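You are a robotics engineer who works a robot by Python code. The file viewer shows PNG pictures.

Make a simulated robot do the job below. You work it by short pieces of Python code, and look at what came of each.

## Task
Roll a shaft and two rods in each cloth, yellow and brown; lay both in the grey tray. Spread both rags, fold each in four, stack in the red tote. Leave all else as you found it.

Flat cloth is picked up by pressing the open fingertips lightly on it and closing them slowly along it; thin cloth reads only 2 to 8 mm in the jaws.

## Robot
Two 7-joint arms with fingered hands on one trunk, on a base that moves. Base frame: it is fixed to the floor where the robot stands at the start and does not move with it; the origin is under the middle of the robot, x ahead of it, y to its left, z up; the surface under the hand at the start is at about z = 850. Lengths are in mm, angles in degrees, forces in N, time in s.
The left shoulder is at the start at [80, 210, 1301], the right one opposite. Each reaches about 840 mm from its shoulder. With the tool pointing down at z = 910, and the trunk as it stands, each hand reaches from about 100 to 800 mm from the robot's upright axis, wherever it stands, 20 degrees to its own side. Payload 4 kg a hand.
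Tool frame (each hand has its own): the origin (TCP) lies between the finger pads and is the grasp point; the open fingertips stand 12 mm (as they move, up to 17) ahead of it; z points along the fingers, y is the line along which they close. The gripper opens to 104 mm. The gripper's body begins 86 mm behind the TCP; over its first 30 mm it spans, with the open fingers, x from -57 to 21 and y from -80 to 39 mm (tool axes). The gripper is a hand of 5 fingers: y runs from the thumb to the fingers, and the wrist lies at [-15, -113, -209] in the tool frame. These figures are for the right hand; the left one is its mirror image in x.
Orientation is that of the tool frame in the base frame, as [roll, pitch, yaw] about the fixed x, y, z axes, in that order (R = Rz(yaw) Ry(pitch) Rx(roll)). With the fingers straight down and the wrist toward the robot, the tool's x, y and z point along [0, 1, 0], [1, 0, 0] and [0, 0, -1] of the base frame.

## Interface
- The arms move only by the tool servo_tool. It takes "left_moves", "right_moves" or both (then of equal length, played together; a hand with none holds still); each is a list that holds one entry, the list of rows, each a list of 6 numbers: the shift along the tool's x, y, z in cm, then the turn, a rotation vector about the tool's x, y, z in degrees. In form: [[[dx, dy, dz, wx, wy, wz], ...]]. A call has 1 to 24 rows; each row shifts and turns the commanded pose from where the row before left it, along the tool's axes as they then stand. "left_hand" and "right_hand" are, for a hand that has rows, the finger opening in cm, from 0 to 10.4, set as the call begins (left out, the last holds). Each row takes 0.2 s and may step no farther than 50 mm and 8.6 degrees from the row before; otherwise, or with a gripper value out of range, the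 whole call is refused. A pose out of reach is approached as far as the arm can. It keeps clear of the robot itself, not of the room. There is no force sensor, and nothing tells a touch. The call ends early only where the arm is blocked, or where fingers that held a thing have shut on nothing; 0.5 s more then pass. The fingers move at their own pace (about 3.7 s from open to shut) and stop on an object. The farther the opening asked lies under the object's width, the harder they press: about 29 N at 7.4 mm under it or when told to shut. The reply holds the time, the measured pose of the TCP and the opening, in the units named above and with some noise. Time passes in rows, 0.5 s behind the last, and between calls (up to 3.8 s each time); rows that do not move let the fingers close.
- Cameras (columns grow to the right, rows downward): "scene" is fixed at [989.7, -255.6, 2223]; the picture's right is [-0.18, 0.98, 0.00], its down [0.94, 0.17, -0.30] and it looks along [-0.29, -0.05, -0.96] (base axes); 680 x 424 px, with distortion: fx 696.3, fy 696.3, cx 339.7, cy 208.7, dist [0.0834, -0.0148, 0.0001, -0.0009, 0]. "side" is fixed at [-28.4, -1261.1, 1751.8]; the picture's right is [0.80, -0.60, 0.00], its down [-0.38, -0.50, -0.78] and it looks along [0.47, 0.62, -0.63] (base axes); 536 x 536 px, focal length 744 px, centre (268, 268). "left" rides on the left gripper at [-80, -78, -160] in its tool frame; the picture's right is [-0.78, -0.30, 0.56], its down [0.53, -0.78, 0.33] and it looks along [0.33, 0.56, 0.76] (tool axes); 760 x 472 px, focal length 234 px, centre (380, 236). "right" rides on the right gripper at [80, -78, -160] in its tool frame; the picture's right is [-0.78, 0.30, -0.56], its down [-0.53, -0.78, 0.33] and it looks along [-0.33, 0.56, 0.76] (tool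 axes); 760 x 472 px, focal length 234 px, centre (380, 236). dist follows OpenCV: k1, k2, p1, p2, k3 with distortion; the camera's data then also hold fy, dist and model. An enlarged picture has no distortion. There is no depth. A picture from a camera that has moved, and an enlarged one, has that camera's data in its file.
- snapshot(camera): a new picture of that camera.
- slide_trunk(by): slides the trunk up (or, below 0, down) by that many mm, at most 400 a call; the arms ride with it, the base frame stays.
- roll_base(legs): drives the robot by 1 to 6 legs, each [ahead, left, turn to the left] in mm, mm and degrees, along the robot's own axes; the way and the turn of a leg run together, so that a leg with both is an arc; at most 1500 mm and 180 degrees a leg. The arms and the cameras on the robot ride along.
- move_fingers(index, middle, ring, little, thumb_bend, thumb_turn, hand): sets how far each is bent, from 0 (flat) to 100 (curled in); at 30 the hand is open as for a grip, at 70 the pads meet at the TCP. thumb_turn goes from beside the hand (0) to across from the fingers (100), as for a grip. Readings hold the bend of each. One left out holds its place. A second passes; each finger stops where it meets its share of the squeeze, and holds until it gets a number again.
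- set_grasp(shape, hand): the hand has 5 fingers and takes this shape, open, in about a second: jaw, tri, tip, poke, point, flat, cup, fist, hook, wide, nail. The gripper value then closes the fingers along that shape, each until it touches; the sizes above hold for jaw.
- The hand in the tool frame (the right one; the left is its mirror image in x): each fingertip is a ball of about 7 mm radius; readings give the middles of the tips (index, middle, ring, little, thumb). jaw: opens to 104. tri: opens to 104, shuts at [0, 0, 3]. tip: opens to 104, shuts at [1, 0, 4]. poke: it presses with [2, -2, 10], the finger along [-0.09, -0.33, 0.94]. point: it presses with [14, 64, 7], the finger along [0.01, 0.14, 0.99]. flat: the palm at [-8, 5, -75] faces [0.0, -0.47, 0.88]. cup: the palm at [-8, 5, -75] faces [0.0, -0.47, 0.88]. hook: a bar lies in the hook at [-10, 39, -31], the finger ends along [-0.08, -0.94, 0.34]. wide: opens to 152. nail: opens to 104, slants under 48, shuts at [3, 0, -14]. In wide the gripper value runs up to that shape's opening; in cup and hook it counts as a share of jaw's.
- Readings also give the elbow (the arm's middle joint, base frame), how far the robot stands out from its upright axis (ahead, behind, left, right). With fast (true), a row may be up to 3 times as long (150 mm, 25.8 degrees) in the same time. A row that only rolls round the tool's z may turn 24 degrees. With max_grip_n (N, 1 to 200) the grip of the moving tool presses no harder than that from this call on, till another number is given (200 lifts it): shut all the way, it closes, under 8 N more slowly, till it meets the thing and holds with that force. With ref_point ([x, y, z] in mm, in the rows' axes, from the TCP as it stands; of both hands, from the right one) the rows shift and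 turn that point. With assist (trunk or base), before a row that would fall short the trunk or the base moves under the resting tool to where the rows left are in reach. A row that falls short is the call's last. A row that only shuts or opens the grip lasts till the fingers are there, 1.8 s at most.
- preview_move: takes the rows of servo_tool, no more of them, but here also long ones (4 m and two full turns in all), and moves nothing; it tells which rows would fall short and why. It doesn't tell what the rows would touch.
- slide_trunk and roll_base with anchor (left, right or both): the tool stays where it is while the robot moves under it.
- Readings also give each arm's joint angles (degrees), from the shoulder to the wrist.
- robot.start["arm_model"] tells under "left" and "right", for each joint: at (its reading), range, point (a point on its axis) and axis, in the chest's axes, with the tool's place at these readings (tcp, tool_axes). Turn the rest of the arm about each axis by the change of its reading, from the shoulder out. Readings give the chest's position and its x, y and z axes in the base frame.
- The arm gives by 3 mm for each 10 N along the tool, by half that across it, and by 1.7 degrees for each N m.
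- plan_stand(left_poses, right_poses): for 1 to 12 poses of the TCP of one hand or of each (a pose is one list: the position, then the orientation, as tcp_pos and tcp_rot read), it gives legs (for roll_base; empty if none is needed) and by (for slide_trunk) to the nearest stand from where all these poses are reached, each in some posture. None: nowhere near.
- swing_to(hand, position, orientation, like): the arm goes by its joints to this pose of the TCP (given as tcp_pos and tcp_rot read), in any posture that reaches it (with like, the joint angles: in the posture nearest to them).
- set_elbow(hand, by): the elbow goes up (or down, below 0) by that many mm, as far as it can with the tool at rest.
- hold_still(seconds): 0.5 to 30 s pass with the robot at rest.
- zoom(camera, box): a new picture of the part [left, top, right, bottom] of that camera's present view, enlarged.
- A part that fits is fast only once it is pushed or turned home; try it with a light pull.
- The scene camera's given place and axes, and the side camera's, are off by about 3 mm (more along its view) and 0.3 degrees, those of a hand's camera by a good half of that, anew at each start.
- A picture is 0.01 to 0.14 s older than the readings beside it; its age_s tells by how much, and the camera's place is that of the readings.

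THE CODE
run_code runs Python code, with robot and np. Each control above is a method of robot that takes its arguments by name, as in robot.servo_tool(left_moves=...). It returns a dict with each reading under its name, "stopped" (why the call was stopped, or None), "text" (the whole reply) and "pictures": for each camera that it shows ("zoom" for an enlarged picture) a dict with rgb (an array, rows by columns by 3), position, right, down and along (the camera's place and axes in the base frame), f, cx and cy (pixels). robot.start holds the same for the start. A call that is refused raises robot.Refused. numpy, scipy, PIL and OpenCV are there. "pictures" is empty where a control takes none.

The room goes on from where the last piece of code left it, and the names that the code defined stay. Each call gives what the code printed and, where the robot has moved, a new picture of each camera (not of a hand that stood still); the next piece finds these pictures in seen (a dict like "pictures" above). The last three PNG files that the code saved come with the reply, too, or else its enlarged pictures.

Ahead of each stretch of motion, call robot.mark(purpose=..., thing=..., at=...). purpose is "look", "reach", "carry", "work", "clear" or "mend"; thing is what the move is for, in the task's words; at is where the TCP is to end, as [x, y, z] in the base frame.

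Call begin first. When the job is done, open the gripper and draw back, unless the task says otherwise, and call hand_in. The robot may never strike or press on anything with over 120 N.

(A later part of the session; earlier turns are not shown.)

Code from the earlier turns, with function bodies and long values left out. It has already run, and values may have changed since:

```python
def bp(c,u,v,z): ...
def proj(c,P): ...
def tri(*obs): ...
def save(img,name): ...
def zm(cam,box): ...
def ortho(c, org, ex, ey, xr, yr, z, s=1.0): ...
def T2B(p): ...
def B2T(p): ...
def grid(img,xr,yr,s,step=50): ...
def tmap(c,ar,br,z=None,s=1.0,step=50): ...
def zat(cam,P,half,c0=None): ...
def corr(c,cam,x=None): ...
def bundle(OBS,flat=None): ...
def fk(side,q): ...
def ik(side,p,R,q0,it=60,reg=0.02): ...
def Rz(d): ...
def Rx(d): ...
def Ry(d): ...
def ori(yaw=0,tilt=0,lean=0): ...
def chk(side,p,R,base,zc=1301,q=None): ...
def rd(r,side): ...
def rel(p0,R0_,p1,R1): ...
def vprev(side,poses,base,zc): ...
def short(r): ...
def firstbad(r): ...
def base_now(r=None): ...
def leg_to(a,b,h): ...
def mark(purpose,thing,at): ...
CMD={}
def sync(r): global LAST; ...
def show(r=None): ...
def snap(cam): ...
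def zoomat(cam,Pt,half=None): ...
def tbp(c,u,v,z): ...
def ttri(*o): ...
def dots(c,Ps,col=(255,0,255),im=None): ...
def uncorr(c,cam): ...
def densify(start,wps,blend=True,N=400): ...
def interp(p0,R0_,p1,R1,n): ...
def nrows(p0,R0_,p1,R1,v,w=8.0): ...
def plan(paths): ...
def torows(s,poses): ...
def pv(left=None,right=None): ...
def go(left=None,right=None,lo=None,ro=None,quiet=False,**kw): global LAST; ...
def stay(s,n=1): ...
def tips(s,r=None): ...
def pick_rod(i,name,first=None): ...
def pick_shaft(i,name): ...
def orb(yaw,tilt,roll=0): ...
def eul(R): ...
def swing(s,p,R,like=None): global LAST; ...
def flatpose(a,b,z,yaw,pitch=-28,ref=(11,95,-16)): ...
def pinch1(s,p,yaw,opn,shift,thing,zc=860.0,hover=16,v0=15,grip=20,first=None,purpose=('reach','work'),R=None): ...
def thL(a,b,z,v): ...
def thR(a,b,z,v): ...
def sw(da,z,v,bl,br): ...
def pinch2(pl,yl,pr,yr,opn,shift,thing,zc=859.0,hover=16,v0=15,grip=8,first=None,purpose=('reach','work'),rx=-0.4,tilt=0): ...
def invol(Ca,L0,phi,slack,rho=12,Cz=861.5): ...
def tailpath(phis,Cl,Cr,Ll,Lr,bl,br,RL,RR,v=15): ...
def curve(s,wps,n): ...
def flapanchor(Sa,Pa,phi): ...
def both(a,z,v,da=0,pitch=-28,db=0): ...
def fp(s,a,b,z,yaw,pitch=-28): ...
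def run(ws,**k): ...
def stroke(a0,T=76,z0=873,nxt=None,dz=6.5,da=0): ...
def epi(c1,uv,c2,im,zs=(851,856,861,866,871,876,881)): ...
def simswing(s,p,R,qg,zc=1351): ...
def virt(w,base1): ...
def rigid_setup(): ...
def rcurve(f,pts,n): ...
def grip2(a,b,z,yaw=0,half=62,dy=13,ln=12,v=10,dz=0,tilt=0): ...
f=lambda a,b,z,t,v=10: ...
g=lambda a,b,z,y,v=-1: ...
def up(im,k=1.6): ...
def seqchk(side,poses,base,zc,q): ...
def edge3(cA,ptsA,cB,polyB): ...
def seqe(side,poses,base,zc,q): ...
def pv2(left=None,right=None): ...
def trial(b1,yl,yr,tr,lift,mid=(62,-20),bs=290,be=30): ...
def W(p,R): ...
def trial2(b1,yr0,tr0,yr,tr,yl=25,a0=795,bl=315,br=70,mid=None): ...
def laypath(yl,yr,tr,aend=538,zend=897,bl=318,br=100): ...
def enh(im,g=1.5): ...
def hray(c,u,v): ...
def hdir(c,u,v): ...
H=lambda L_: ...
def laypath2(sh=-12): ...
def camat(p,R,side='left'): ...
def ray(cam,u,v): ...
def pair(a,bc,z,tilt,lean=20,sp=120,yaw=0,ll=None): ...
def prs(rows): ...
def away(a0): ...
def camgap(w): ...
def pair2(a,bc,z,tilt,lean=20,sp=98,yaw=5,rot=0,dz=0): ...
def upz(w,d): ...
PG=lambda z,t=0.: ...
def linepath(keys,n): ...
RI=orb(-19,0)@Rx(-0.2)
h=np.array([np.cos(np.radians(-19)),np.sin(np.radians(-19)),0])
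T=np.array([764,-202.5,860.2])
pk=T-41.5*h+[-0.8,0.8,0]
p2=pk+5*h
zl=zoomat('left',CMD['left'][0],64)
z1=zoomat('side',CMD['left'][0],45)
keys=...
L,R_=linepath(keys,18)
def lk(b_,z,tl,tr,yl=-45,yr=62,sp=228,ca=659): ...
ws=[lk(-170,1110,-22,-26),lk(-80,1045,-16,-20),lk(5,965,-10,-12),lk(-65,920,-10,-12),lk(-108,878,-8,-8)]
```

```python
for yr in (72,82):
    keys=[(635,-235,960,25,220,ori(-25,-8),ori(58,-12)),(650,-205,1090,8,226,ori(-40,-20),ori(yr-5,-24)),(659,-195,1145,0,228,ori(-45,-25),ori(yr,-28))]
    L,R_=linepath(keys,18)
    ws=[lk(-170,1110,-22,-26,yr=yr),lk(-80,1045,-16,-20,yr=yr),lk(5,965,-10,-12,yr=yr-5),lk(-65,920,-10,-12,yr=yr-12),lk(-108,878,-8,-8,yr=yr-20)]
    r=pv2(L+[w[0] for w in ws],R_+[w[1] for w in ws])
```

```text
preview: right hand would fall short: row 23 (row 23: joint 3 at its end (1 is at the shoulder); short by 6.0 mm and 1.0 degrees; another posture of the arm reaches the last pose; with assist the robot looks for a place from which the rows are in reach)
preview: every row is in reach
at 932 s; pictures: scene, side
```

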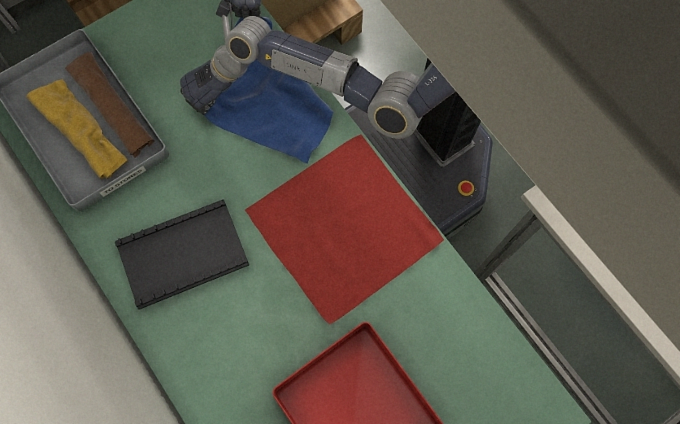

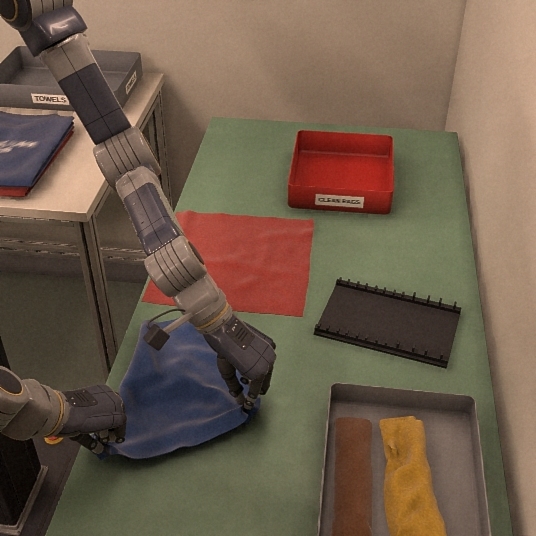

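```python
mark('mend','blue rag',L[-1][0])
r=go(left=L,right=R_); print(r['stands out'],tips('left')[[0,4]],tips('right')[[0,4]])
a=zoomat('side',[660,-195,1000],150); save(enh(a['rgb'],1.4),'d.png')
zl=zoomat('left',[660,-195,1020],220); zr=zoomat('right',[660,-195,1020],220)
save(np.vstack([enh(zl['rgb'],1.4),enh(zr['rgb'],1.8)]),'h.png')
sc=zoomat('scene',[660,-150,920],130); save(enh(sc['rgb'],1.5),'s.png')
```

```text
t 935.7 stopped None base [254.4  -9.4  -0.2] chest z 1351.4
  left [ 773.6 -194.3 1144.1] err [ 0.6  0.7 -0.9] [-0.   0.1  0.1] open 0.0 q [-12.8, 42.7, -37.7, 87.7, 15.3, -59.6, 13.2] elb [ 522.2  170.2 1120. ]
  right [ 545.7 -194.8 1144.2] err [ 0.7  0.2 -0.8] [ 0.1 -0.1  0.2] open 0.0 q [96.1, 96.7, -113.0, 118.1, -19.9, 54.7, 77.8] elb [ 281.4 -511.7 1394. ]
[560.0, 270.0, 280.0, 570.0] [[ 778.4 -200.7 1141.6]
 [ 771.  -189.4 1136.6]] [[ 544.8 -192.5 1141.7]
 [ 547.9 -202.  1136.2]]
at 937 s; pictures: scene, right, left, side, d.png, h.png, s.png
```

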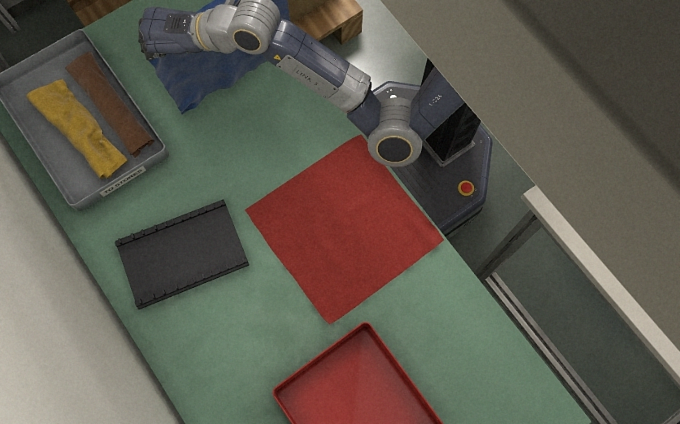

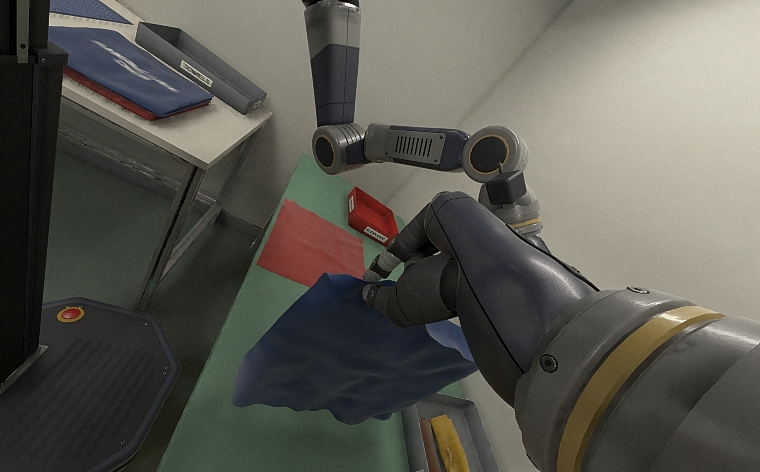

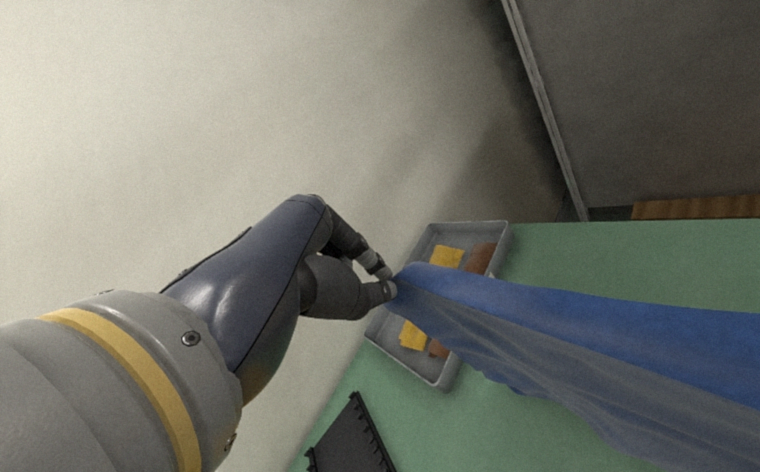

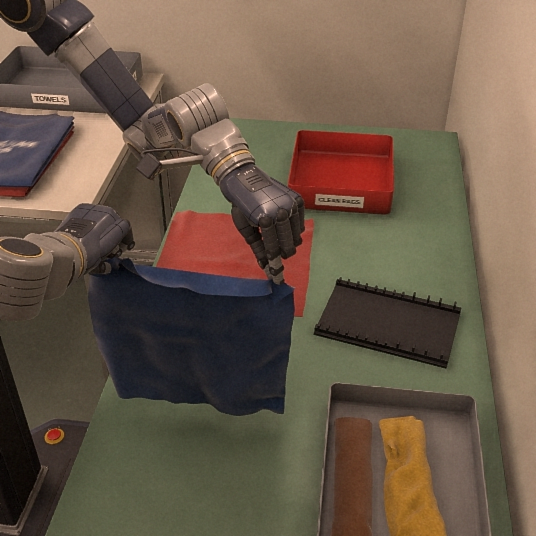

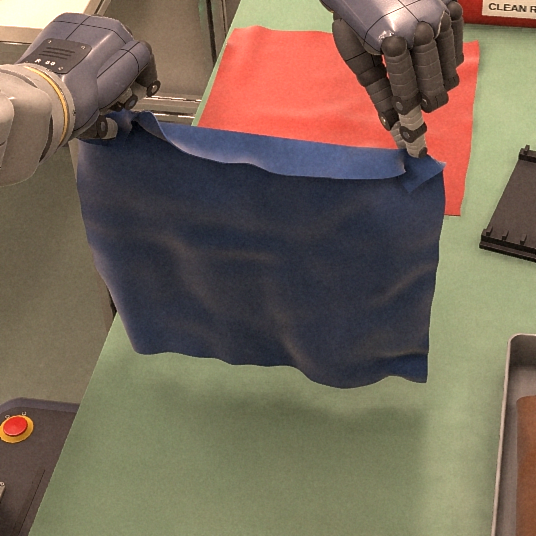

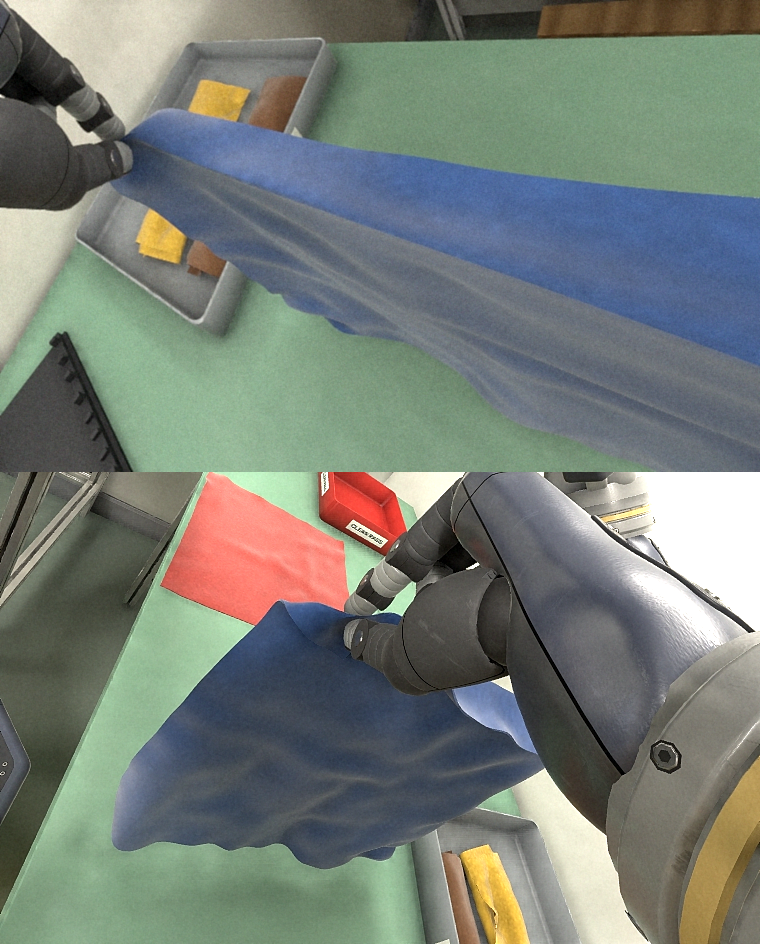

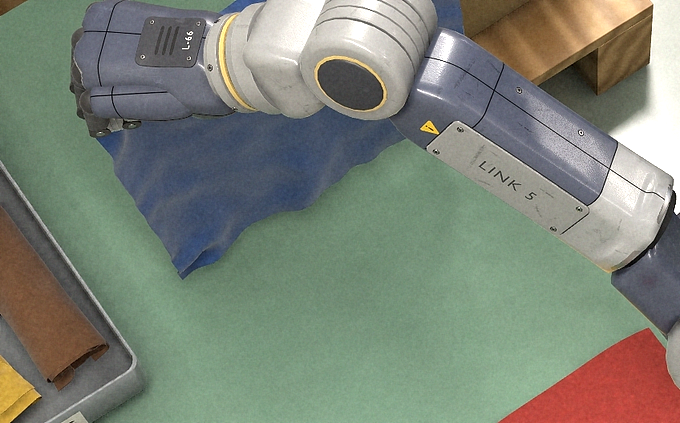

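```python
print('far',ttri((a,427,381),(sc,183,278)),ttri((a,427,381),(zr,392,857-472)))
print('near',ttri((a,135,352),(zr,118,849-472)))
edge3(a,[(180,352),(225,362),(285,364),(340,387),(390,378)],zr,[(118,377),(150,373),(195,373),(215,379),(250,372),(280,370),(300,390),(330,396),(365,382),(390,385)])
print('margin'); edge3(a,[(170,148),(215,162),(270,168),(330,178),(390,177)],zl,[(165,108),(230,120),(300,143),(420,156),(560,180),(700,192),(759,197)])
```

```text
far (array([ 788. , -192.1,  879.8]), array([0.7, 0.7])) (array([ 788.7, -198.8,  885.5]), array([1.6, 1.6]))
near (array([ 537.7, -213.2,  895.1]), array([7.1, 7.1]))
(180, 352) [ 586.6 -221.2  918.8] [0.1 0.1] [211. 378.]
(225, 362) [ 620.  -209.7  898.3] [0.1 0.1] [243. 373.]
(285, 364) [ 675.6 -225.   922. ] [0.1 0.1] [320. 394.]
(340, 387) [ 717.8 -212.1  884.5] [0. 0.] [335. 394.]
(390, 378) [ 758.5 -202.1  890.4] [0.2 0.2] [373. 383.]
margin
(170, 148) [ 606.6 -220.7 1139.3] [4.2 4.2] [759. 197.]
(215, 162) [ 634.7 -221.1 1130.1] [0.1 0.1] [558. 180.]
(270, 168) [ 674.6 -220.7 1128.6] [0.1 0.1] [370. 151.]
(330, 178) [ 719.  -223.  1126.4] [0.3 0.3] [252. 127.]
(390, 177) [ 762.2 -222.4 1131.9] [0.3 0.3] [169. 109.]
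at 937 s; pictures: none, as the robot has not moved
```

```python
z1=zoomat('right',[535,-200,950],110); z2=zoomat('side',[530,-200,1010],90); z3=zoomat('scene',[540,-190,890],50); z4=zoomat('left',[560,-190,950],200)
save(np.hstack([enh(z1['rgb'],2.4),enh(z2['rgb'][:472],1.9)]),'h.png'); save(np.hstack([enh(z3['rgb'],1.8),enh(z4['rgb'][:423],1.5)]),'s.png')
```

```text
at 938 s; pictures: h.png, s.png
```

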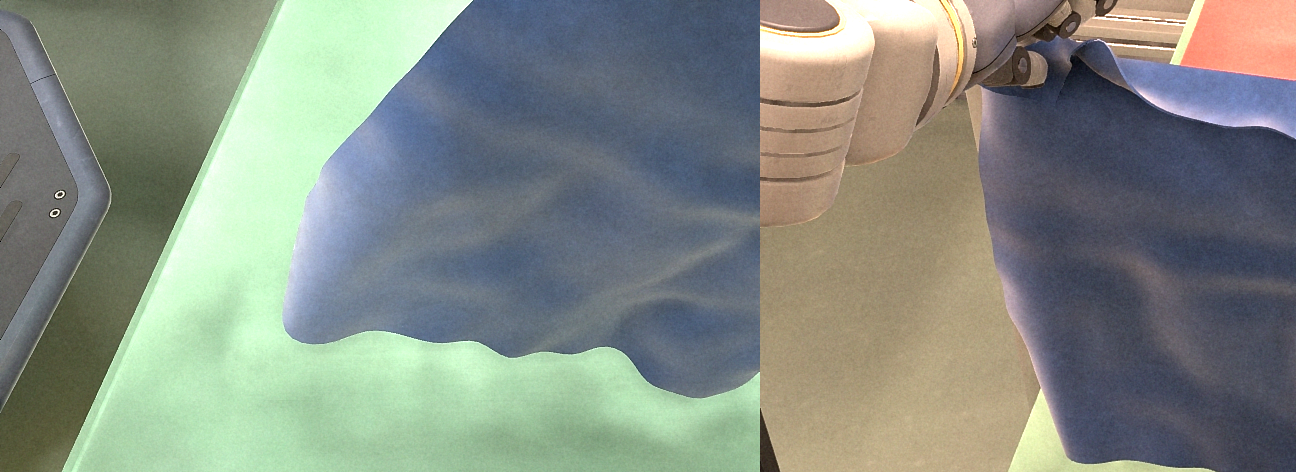

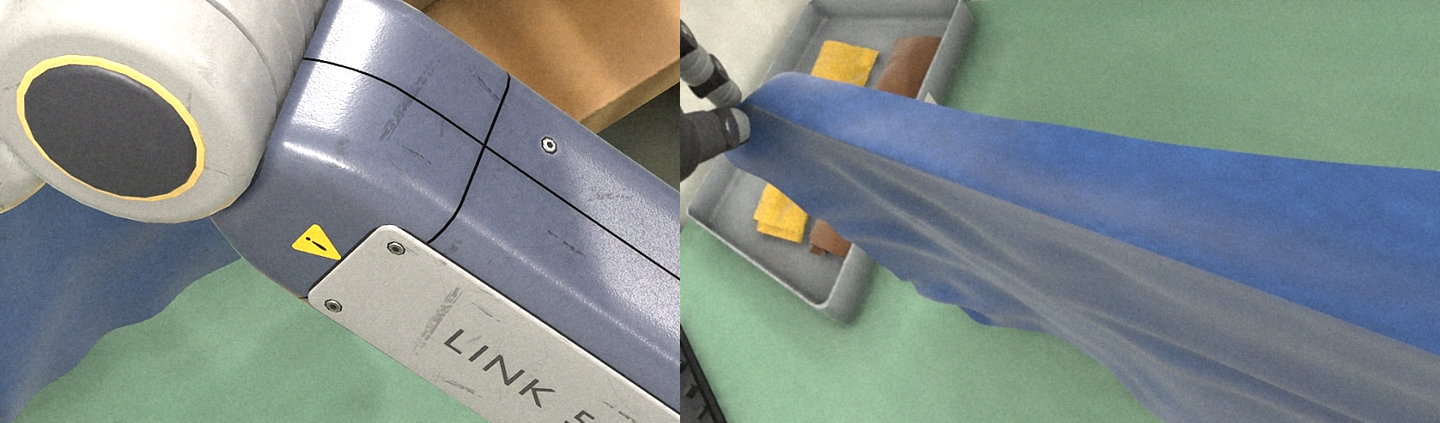

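```python
ws=[lk(-200,1122,-24,-27,yr=82,ca=663),lk(-150,1098,-21,-25,yr=82,ca=663),lk(-75,1045,-16,-20,yr=80,ca=663),lk(8,968,-10,-12,yr=75,ca=663)]
L=curve('left',[w[0] for w in ws],19); R_=curve('right',[w[1] for w in ws],19)
print([(round(w[0][1]),round(w[0][2])) for w in L],[round(np.linalg.norm(l[0]-r_[0])) for l,r_ in zip(L,R_)])
assert pv(L,R_); mark('work','blue rag',L[-1][0])
r=go(left=L,right=R_); print(r['stands out'],tips('left')[[0,4]],tips('right')[[0,4]])
a=zoomat('side',[660,-70,880],110); save(enh(a['rgb'],1.4),'d.png')
cl=snap('left'); cr=snap('right'); sc=zoomat('scene',[650,-70,860],110)
save(np.hstack([enh(tmap(c_,(490,830),(-190,50),852,2,20),1.5) for c_ in (a,cr,sc)]),'m.png')
```

```text
[(-197, 1137), (-197, 1128), (-189, 1118), (-177, 1111), (-164, 1104), (-149, 1096), (-135, 1087), (-119, 1076), (-104, 1066), (-89, 1054), (-75, 1043), (-61, 1031), (-48, 1019), (-36, 1008), (-24, 998), (-14, 988), (-5, 980), (2, 973), (8, 968)] [228, 228, 228, 228, 228, 228, 228, 228, 228, 228, 228, 228, 228, 228, 228, 228, 228, 228, 228]
preview: every row is in reach
t 942.5 stopped None base [254.4  -9.4  -0.2] chest z 1350.8
  left [777.3   8.9 966.4] err [ 0.3  0.9 -1.6] [-0.1 -0.1 -0.1] open 0.0 q [15.8, 20.4, -36.5, 87.2, 31.5, -60.1, -26.0] elb [ 415.6  236.8 1064. ]
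  right [549.3   8.6 966.5] err [ 0.3  0.6 -1.5] [-0.1 -0.2  0.2] open 0.0 q [28.2, 83.4, -140.0, 115.4, -21.1, -21.2, 94.9] elb [ 589.5 -372.4 1331. ]
[570.0, 270.0, 310.0, 440.0] [[781.5   3.2 962. ]
 [773.5  15.1 960.5]] [[548.5  10.2 963.5]
 [550.2  -0.7 960.8]]
at 943 s; pictures: scene, right, left, side, d.png, m.png
```

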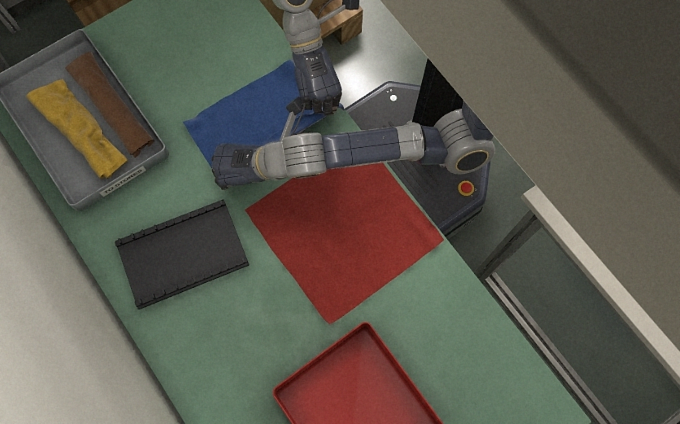

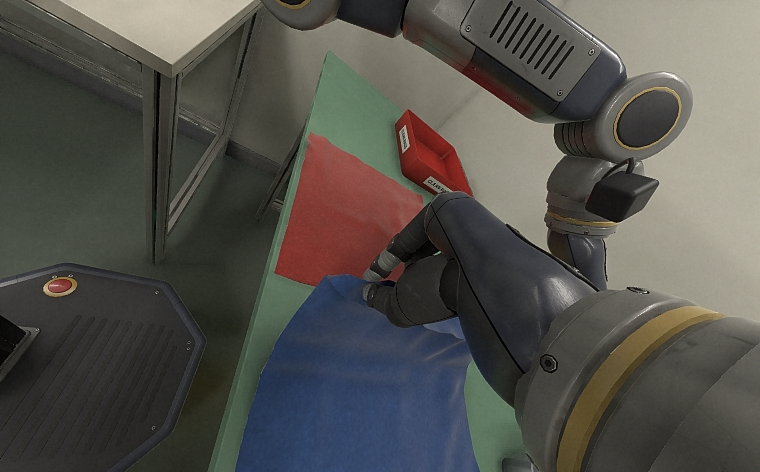

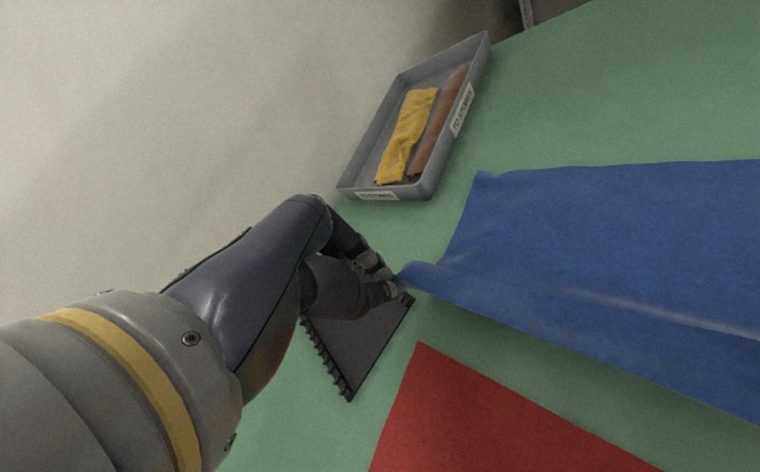

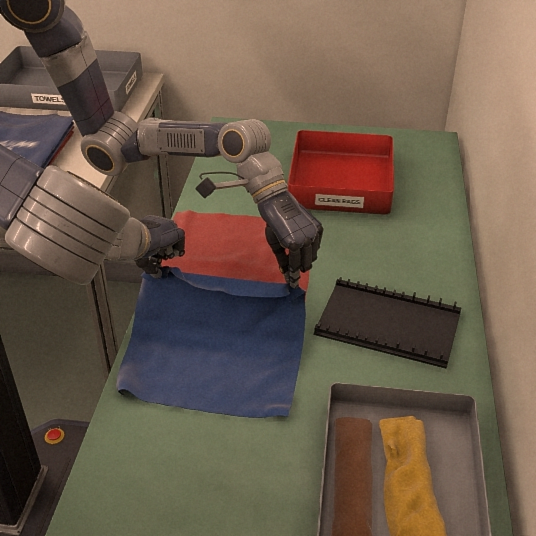

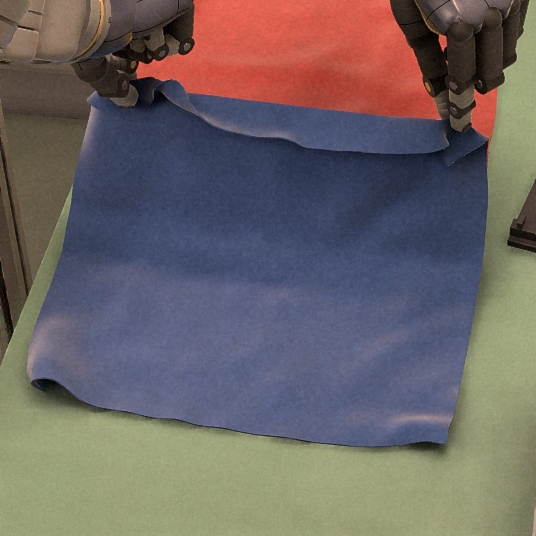

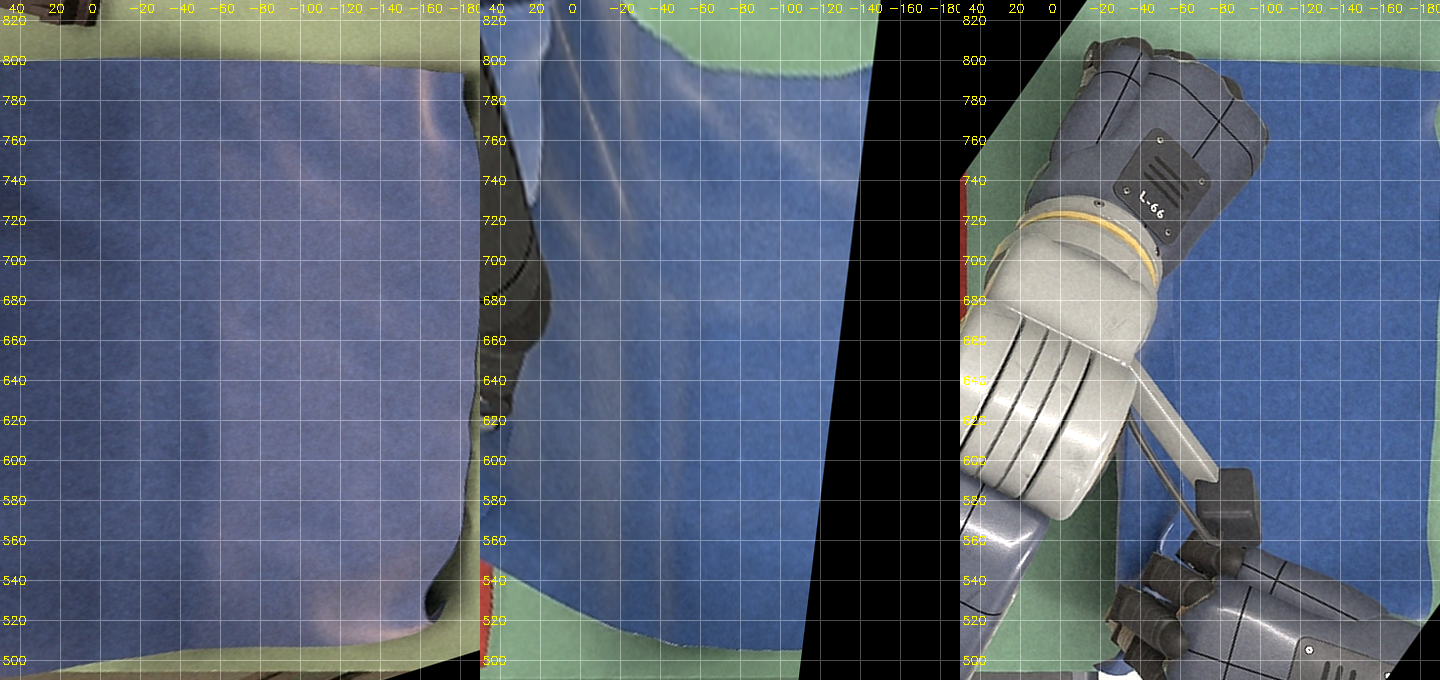

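```python
ws=[lk(30,968,-10,-12,yr=75,ca=665),lk(52,968,-10,-12,yr=75,ca=666)]
L=curve('left',[w[0] for w in ws],5); R_=curve('right',[w[1] for w in ws],5)
ws2=[lk(0,971,-10,-12,yr=75,ca=666),lk(-25,962,-10,-12,yr=73,ca=666),lk(-72,920,-10,-11,yr=68,ca=665),lk(-112,886,-8,-8,yr=62,ca=664)]
assert pv(L+[w[0] for w in ws2],R_+[w[1] for w in ws2]); mark('work','blue rag',ws2[-1][0][0])
go(left=L,right=R_,quiet=True)
a=zoomat('side',[660,-70,880],110); m1=enh(tmap(a,(490,830),(-190,50),852,2,20),1.5)
L=curve('left',[w[0] for w in ws2],16); R_=curve('right',[w[1] for w in ws2],16)
r=go(left=L,right=R_); print(r['stands out'],tips('left')[[0,4]],tips('right')[[0,4]])
a=zoomat('side',[660,-90,870],110); save(enh(a['rgb'],1.4),'d.png')
cl=snap('left'); cr=snap('right'); sc=zoomat('scene',[650,-70,860],110)
save(np.hstack([m1]+[enh(tmap(c_,(490,830),(-190,50),852,2,20),1.5) for c_ in (a,sc)]),'m.png')
zl=zoomat('left',[740,-120,860],150); zr=zoomat('right',[560,-120,860],150)
save(np.vstack([enh(zl['rgb'],1.5),enh(zr['rgb'],1.9)]),'h.png')
```

```text
preview: every row is in reach
t 948.5 stopped None base [254.4  -9.4  -0.2] chest z 1351.2
  left [ 777.7 -112.6  885.2] err [-0.3 -0.6 -0.8] [-0.1  0.1 -0.1] open 0.0 q [-5.2, 28.8, -40.9, 63.0, 22.9, -40.8, -6.1] elb [ 464.6  202.1 1081. ]
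  right [ 550.2 -112.4  884.3] err [ 0.2 -0.4 -1.7] [-0.  -0.2  0.4] open 0.0 q [68.0, 66.0, -146.8, 107.9, 0.3, -10.4, 44.0] elb [ 426. -484. 1244.]
[580.0, 270.0, 280.0, 540.0] [[ 781.7 -118.2  880.5]
 [ 773.7 -106.3  879.5]] [[ 549.7 -110.9  881.2]
 [ 548.8 -122.   879.2]]
at 949 s; pictures: scene, right, left, side, d.png, m.png, h.png
```

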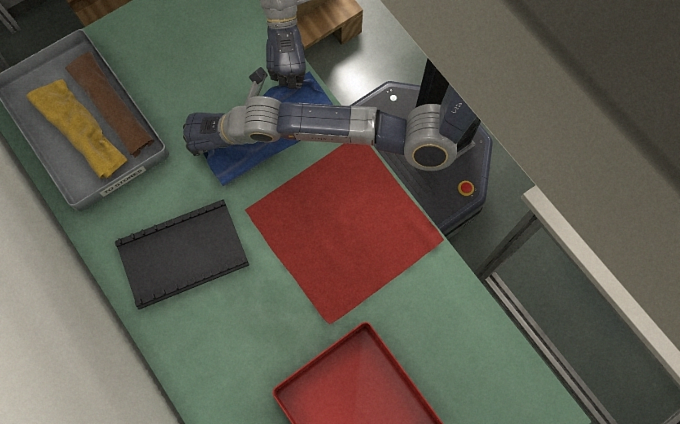

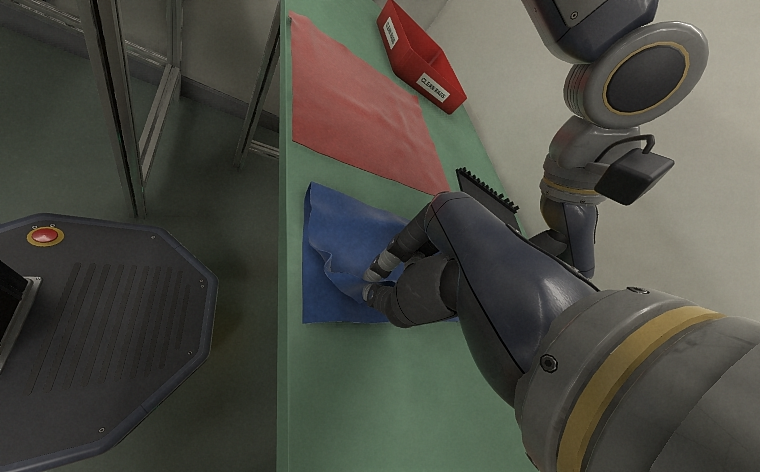

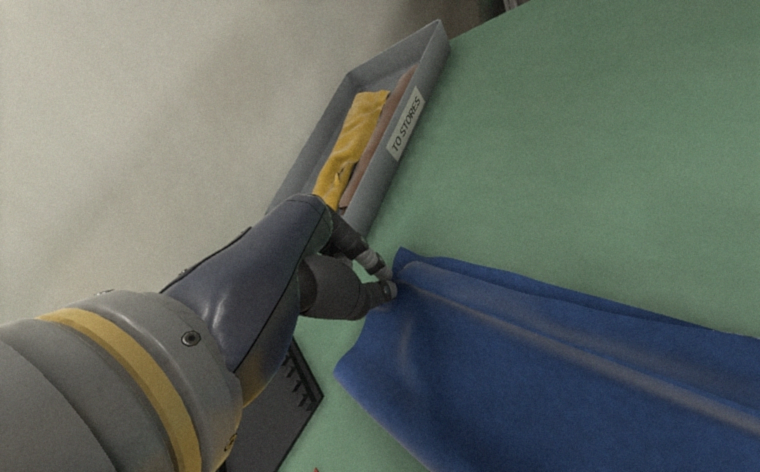

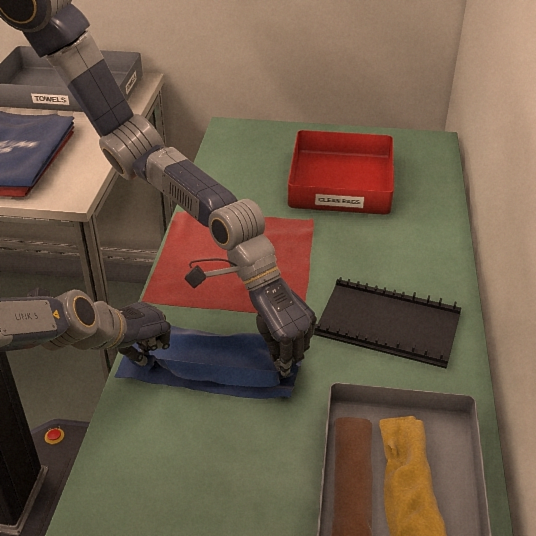

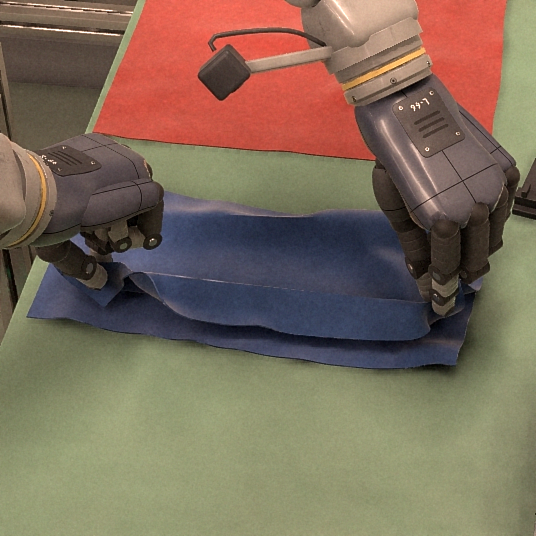

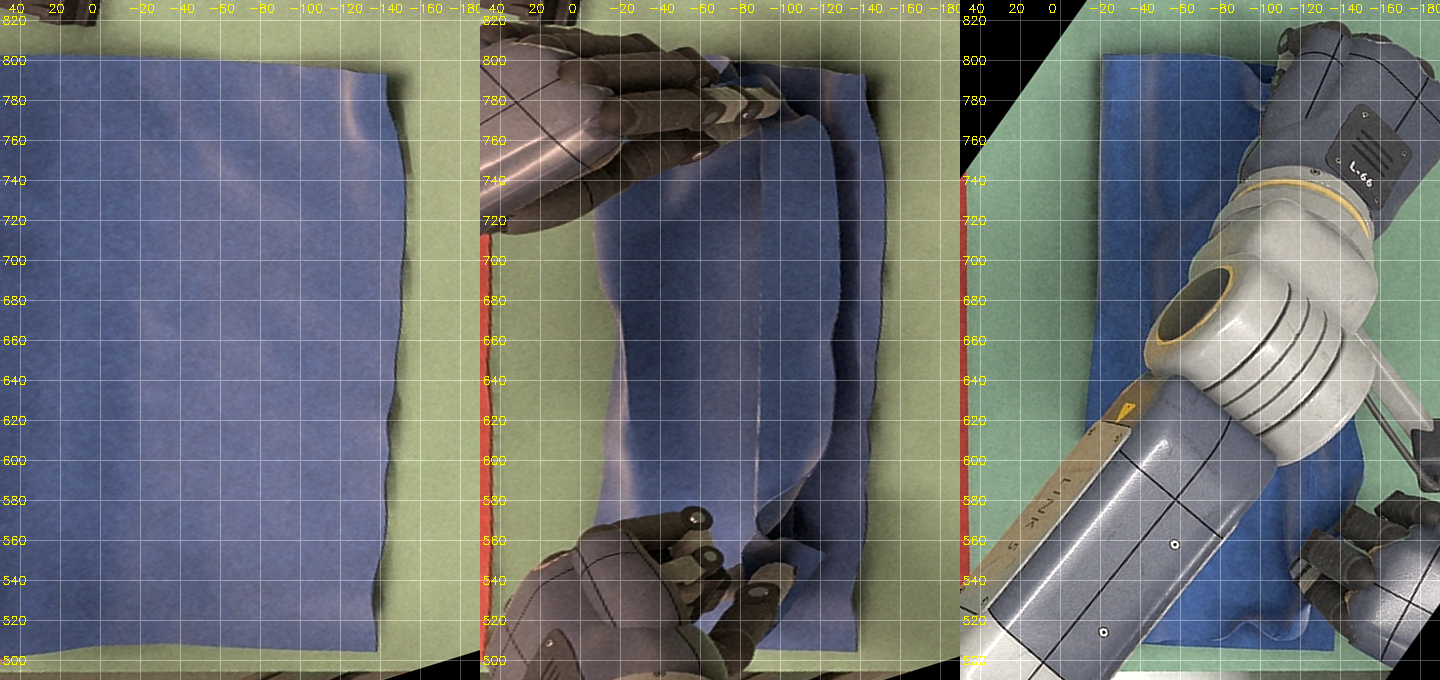

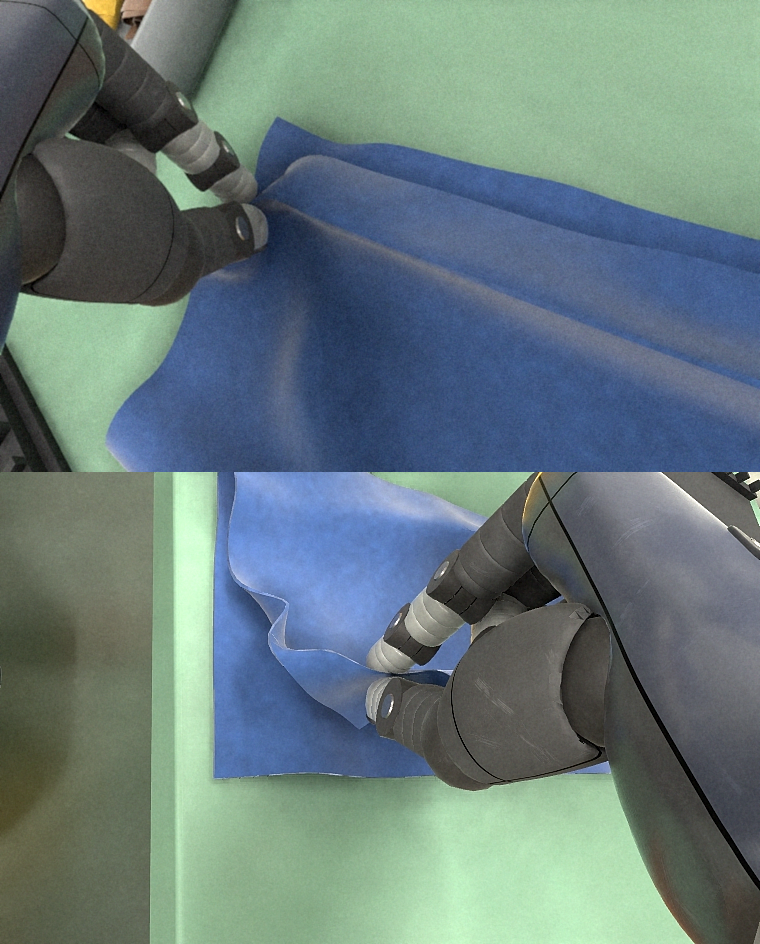

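```python
z1=zoomat('scene',[790,-50,865],45); z2=zoomat('left',[795,-50,865],120); z3=zoomat('right',[515,-50,865],110); z4=zoomat('scene',[520,-50,865],45)
save(np.vstack([np.hstack([enh(z1['rgb'],1.9),enh(z2['rgb'][:423],1.7)]),np.hstack([enh(z4['rgb'],1.9),enh(z3['rgb'][:423],2.1)])]),'h.png')
a=zoomat('side',[660,-60,870],60); save(enh(a['rgb'],1.6),'d.png')
```

```text
at 949 s; pictures: h.png, d.png
```

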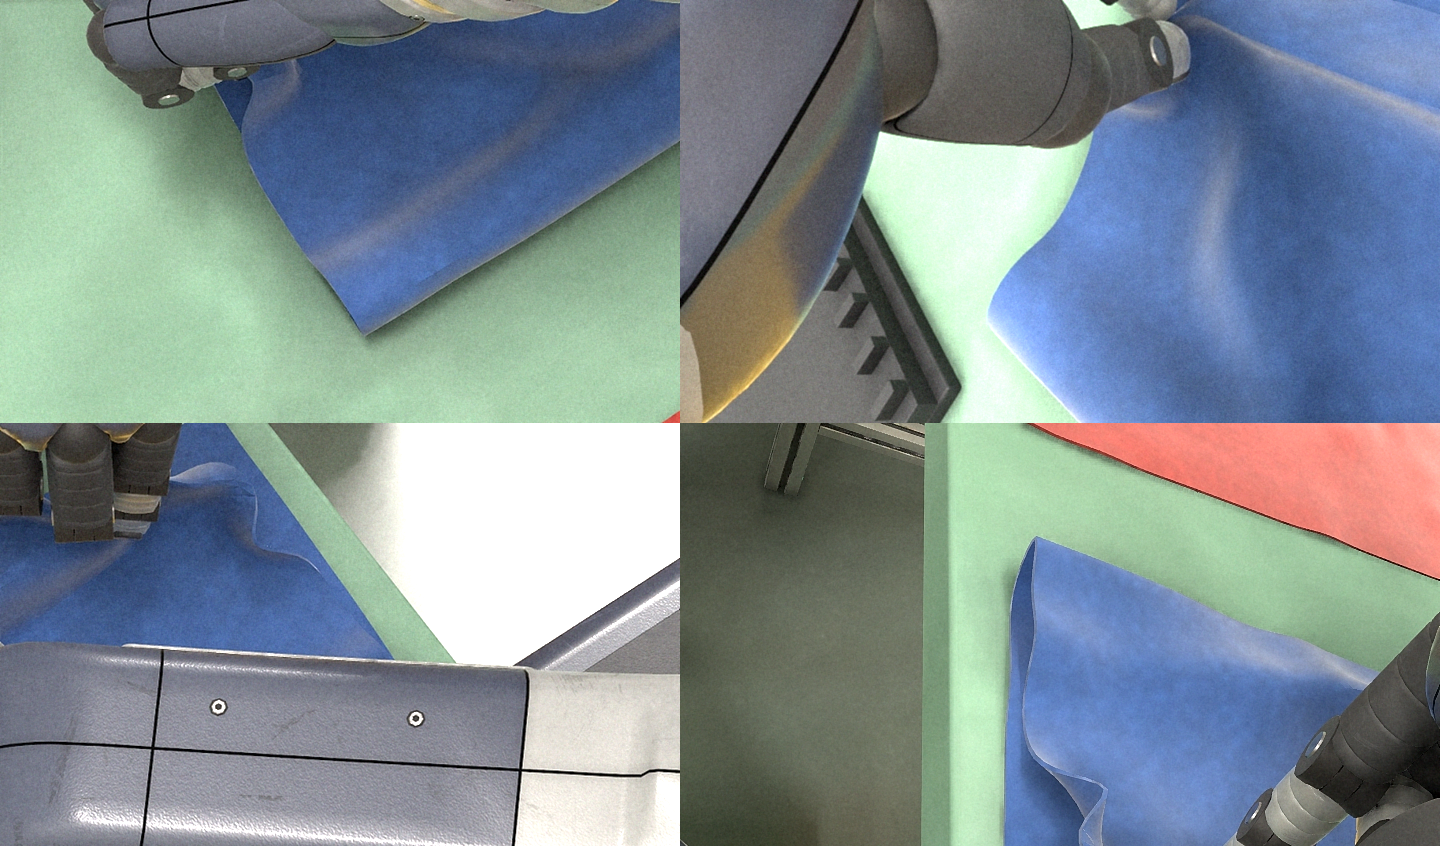

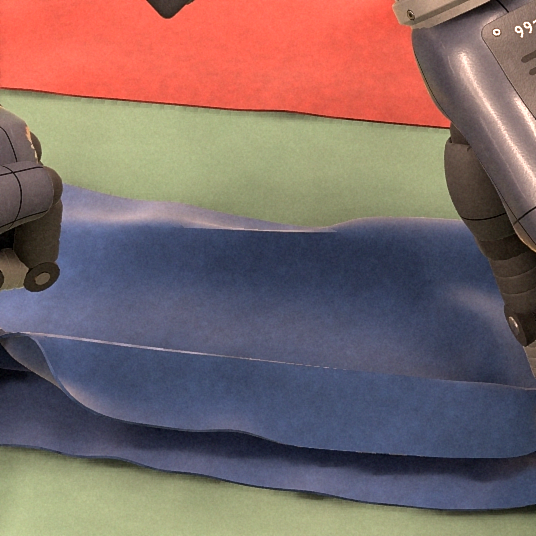

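```python
print('far crest',ttri((z1,366,335),(z2,310,315)))
edge3(z1,[(340,298),(305,255),(270,210),(245,155),(248,100)],z2,[(310,315),(315,290),(335,262),(365,235),(385,205),(400,170),(410,140),(420,120)])
print('crest mid'); edge3(a,[(70,186),(130,196),(200,212),(280,226),(380,217),(450,220)],snap('scene'),[(223,185),(260,162),(300,138),(341,113)])
print('near crest ray',[tbp(z3,356,115,z) for z in (852,860,868,876)])
print('near bottom corner',tbp(zr,214,778-472,851),' top corner',[tbp(zr,360,728-472,z) for z in (860,866,872)])
print('margin edge'); edge3(a,[(110,418),(240,432),(330,449),(480,458)],zl,[(315,155),(400,178),(500,205),(600,238),(759,272)])
```

```text
far crest (array([805.6, -19.3, 863.4]), array([3.7, 3.7]))
(340, 298) [803.7 -26.8 869.7] [0. 0.] [312. 304.]
(305, 255) [804.3 -46.7 860.3] [0. 0.] [365. 234.]
(270, 210) [804.9 -65.1 856.6] [0.1 0.1] [399. 173.]
(245, 155) [802.  -81.1 860.5] [0.1 0.1] [419. 121.]
(248, 100) [792.2 -85.4 874.4] [3.2 3.2] [420. 120.]
crest mid
(70, 186) [572.6 -14.3 858. ] [0. 0.] [316. 128.]
(130, 196) [596.6 -15.4 856.8] [0. 0.] [306. 134.]
(200, 212) [624.2 -17.5 853.7] [0.3 0.3] [295. 141.]
(280, 226) [655.9 -19.3 852. ] [0.4 0.4] [282. 149.]
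(380, 217) [695.7 -17.6 860.1] [0.3 0.3] [266. 158.]
(450, 220) [722.1 -17.5 862. ] [0.5 0.5] [256. 164.]
near crest ray [array([516.3,  -0.2, 852. ]), array([512.6,  -7.5, 860. ]), array([509. , -14.8, 868. ]), array([505.3, -22.1, 876. ])]
near bottom corner [ 503.2 -137.3  851. ]  top corner [array([ 550.5, -126.6,  860. ]), array([ 546.4, -127.9,  866. ]), array([ 542.3, -129.2,  872. ])]
margin edge
(110, 418) [ 636.5 -140.8  873.3] [17.9 17.9] [759. 272.]
(240, 432) [ 664.  -137.5  864.8] [0. 0.] [699. 259.]
(330, 449) [ 696.5 -138.   861.1] [0.1 0.1] [546. 220.]
(480, 458) [ 750.8 -138.5  865.1] [0.2 0.2] [363. 168.]
at 949 s; pictures: none, as the robot has not moved
```

```python
RLn=ori(-45,-4); RRn=ori(60,-4)
L=curve('left',[([771,-131,888],ori(-45,-7),0),([768,-121,870],RLn,0)],7)
R_=curve('right',[([541,-126,888],ori(61,-7),0),([537,-114,870],RRn,0)],7)
hl=np.array([.707,-.707,0]); hr=-np.array([np.cos(np.radians(55)),np.sin(np.radians(55)),0])
L2=[(L[-1][0]+6*hl+[0,0,-1],RLn,-3),(L[-1][0]+14*hl+[0,0,-1],ori(-45,-1),-4),(L[-1][0]+16*hl+[0,0,14],ori(-45,-1),-2)]
R2=[(R_[-1][0]+6*hr+[0,0,-1],RRn,-3),(R_[-1][0]+14*hr+[0,0,-1],ori(62,-1),-4),(R_[-1][0]+16*hr+[0,0,14],ori(62,-1),-2)]
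ok=pv(L+L2,R_+R2)
```

```text
preview: every row is in reach
at 949 s; pictures: scene, side
```

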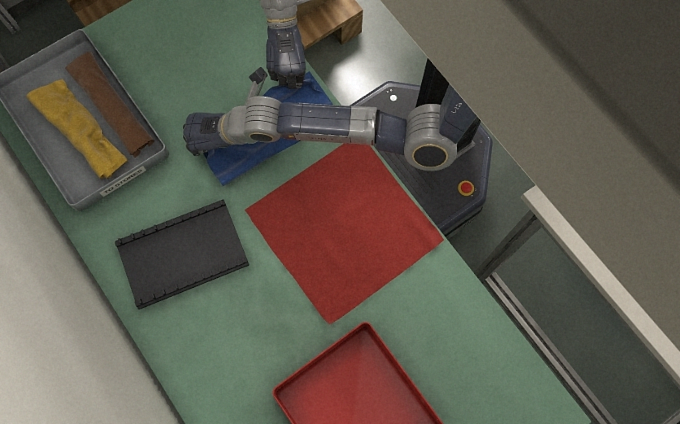

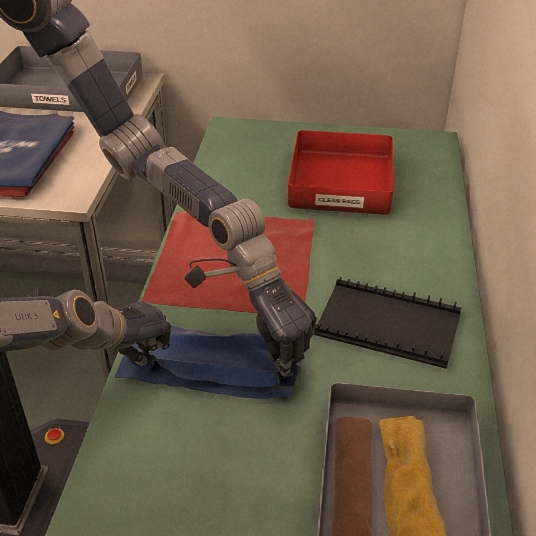

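```python
mark('work','blue rag',L[-1][0]); go(left=L,right=R_,quiet=True)
a=zoomat('side',[660,-90,870],110); im0=enh(a['rgb'],1.4)
mark('clear','blue rag',L2[-1][0]+[0,0,30])
L2.append((L2[-1][0]+[-8,14,32],ori(-40,-1),-2)); R2.append((R2[-1][0]+[10,-8,32],ori(58,-1),-2))
r=go(left=L2,right=R2,lo=46,ro=46)
a=zoomat('side',[660,-90,870],110); save(np.hstack([im0,enh(a['rgb'],1.4)]),'d.png')
cl=snap('left'); cr=snap('right'); sc=zoomat('scene',[650,-70,860],110)
save(np.hstack([enh(tmap(c_,(490,830),(-190,30),854,2,20),1.5) for c_ in (a,sc,cl)]),'m.png')
```

```text
t 953.7 stopped None base [254.4  -9.4  -0.2] chest z 1351.5
  left [ 771.8 -117.9  914.7] err [ 0.5  0.4 -1.3] [-0.1 -0.2  0.1] open 46.2 q [-9.8, 33.0, -39.5, 65.8, 16.0, -54.2, 6.8] elb [ 482.8  187.7 1092. ]
  right [ 538.3 -135.1  914. ] err [ 0.4  0.  -2. ] [-0.   0.   0.1] open 44.7 q [76.0, 66.8, -142.3, 117.3, 27.7, -25.0, 16.8] elb [ 387.  -495.5 1248. ]
at 954 s; pictures: scene, right, left, side, d.png, m.png
```

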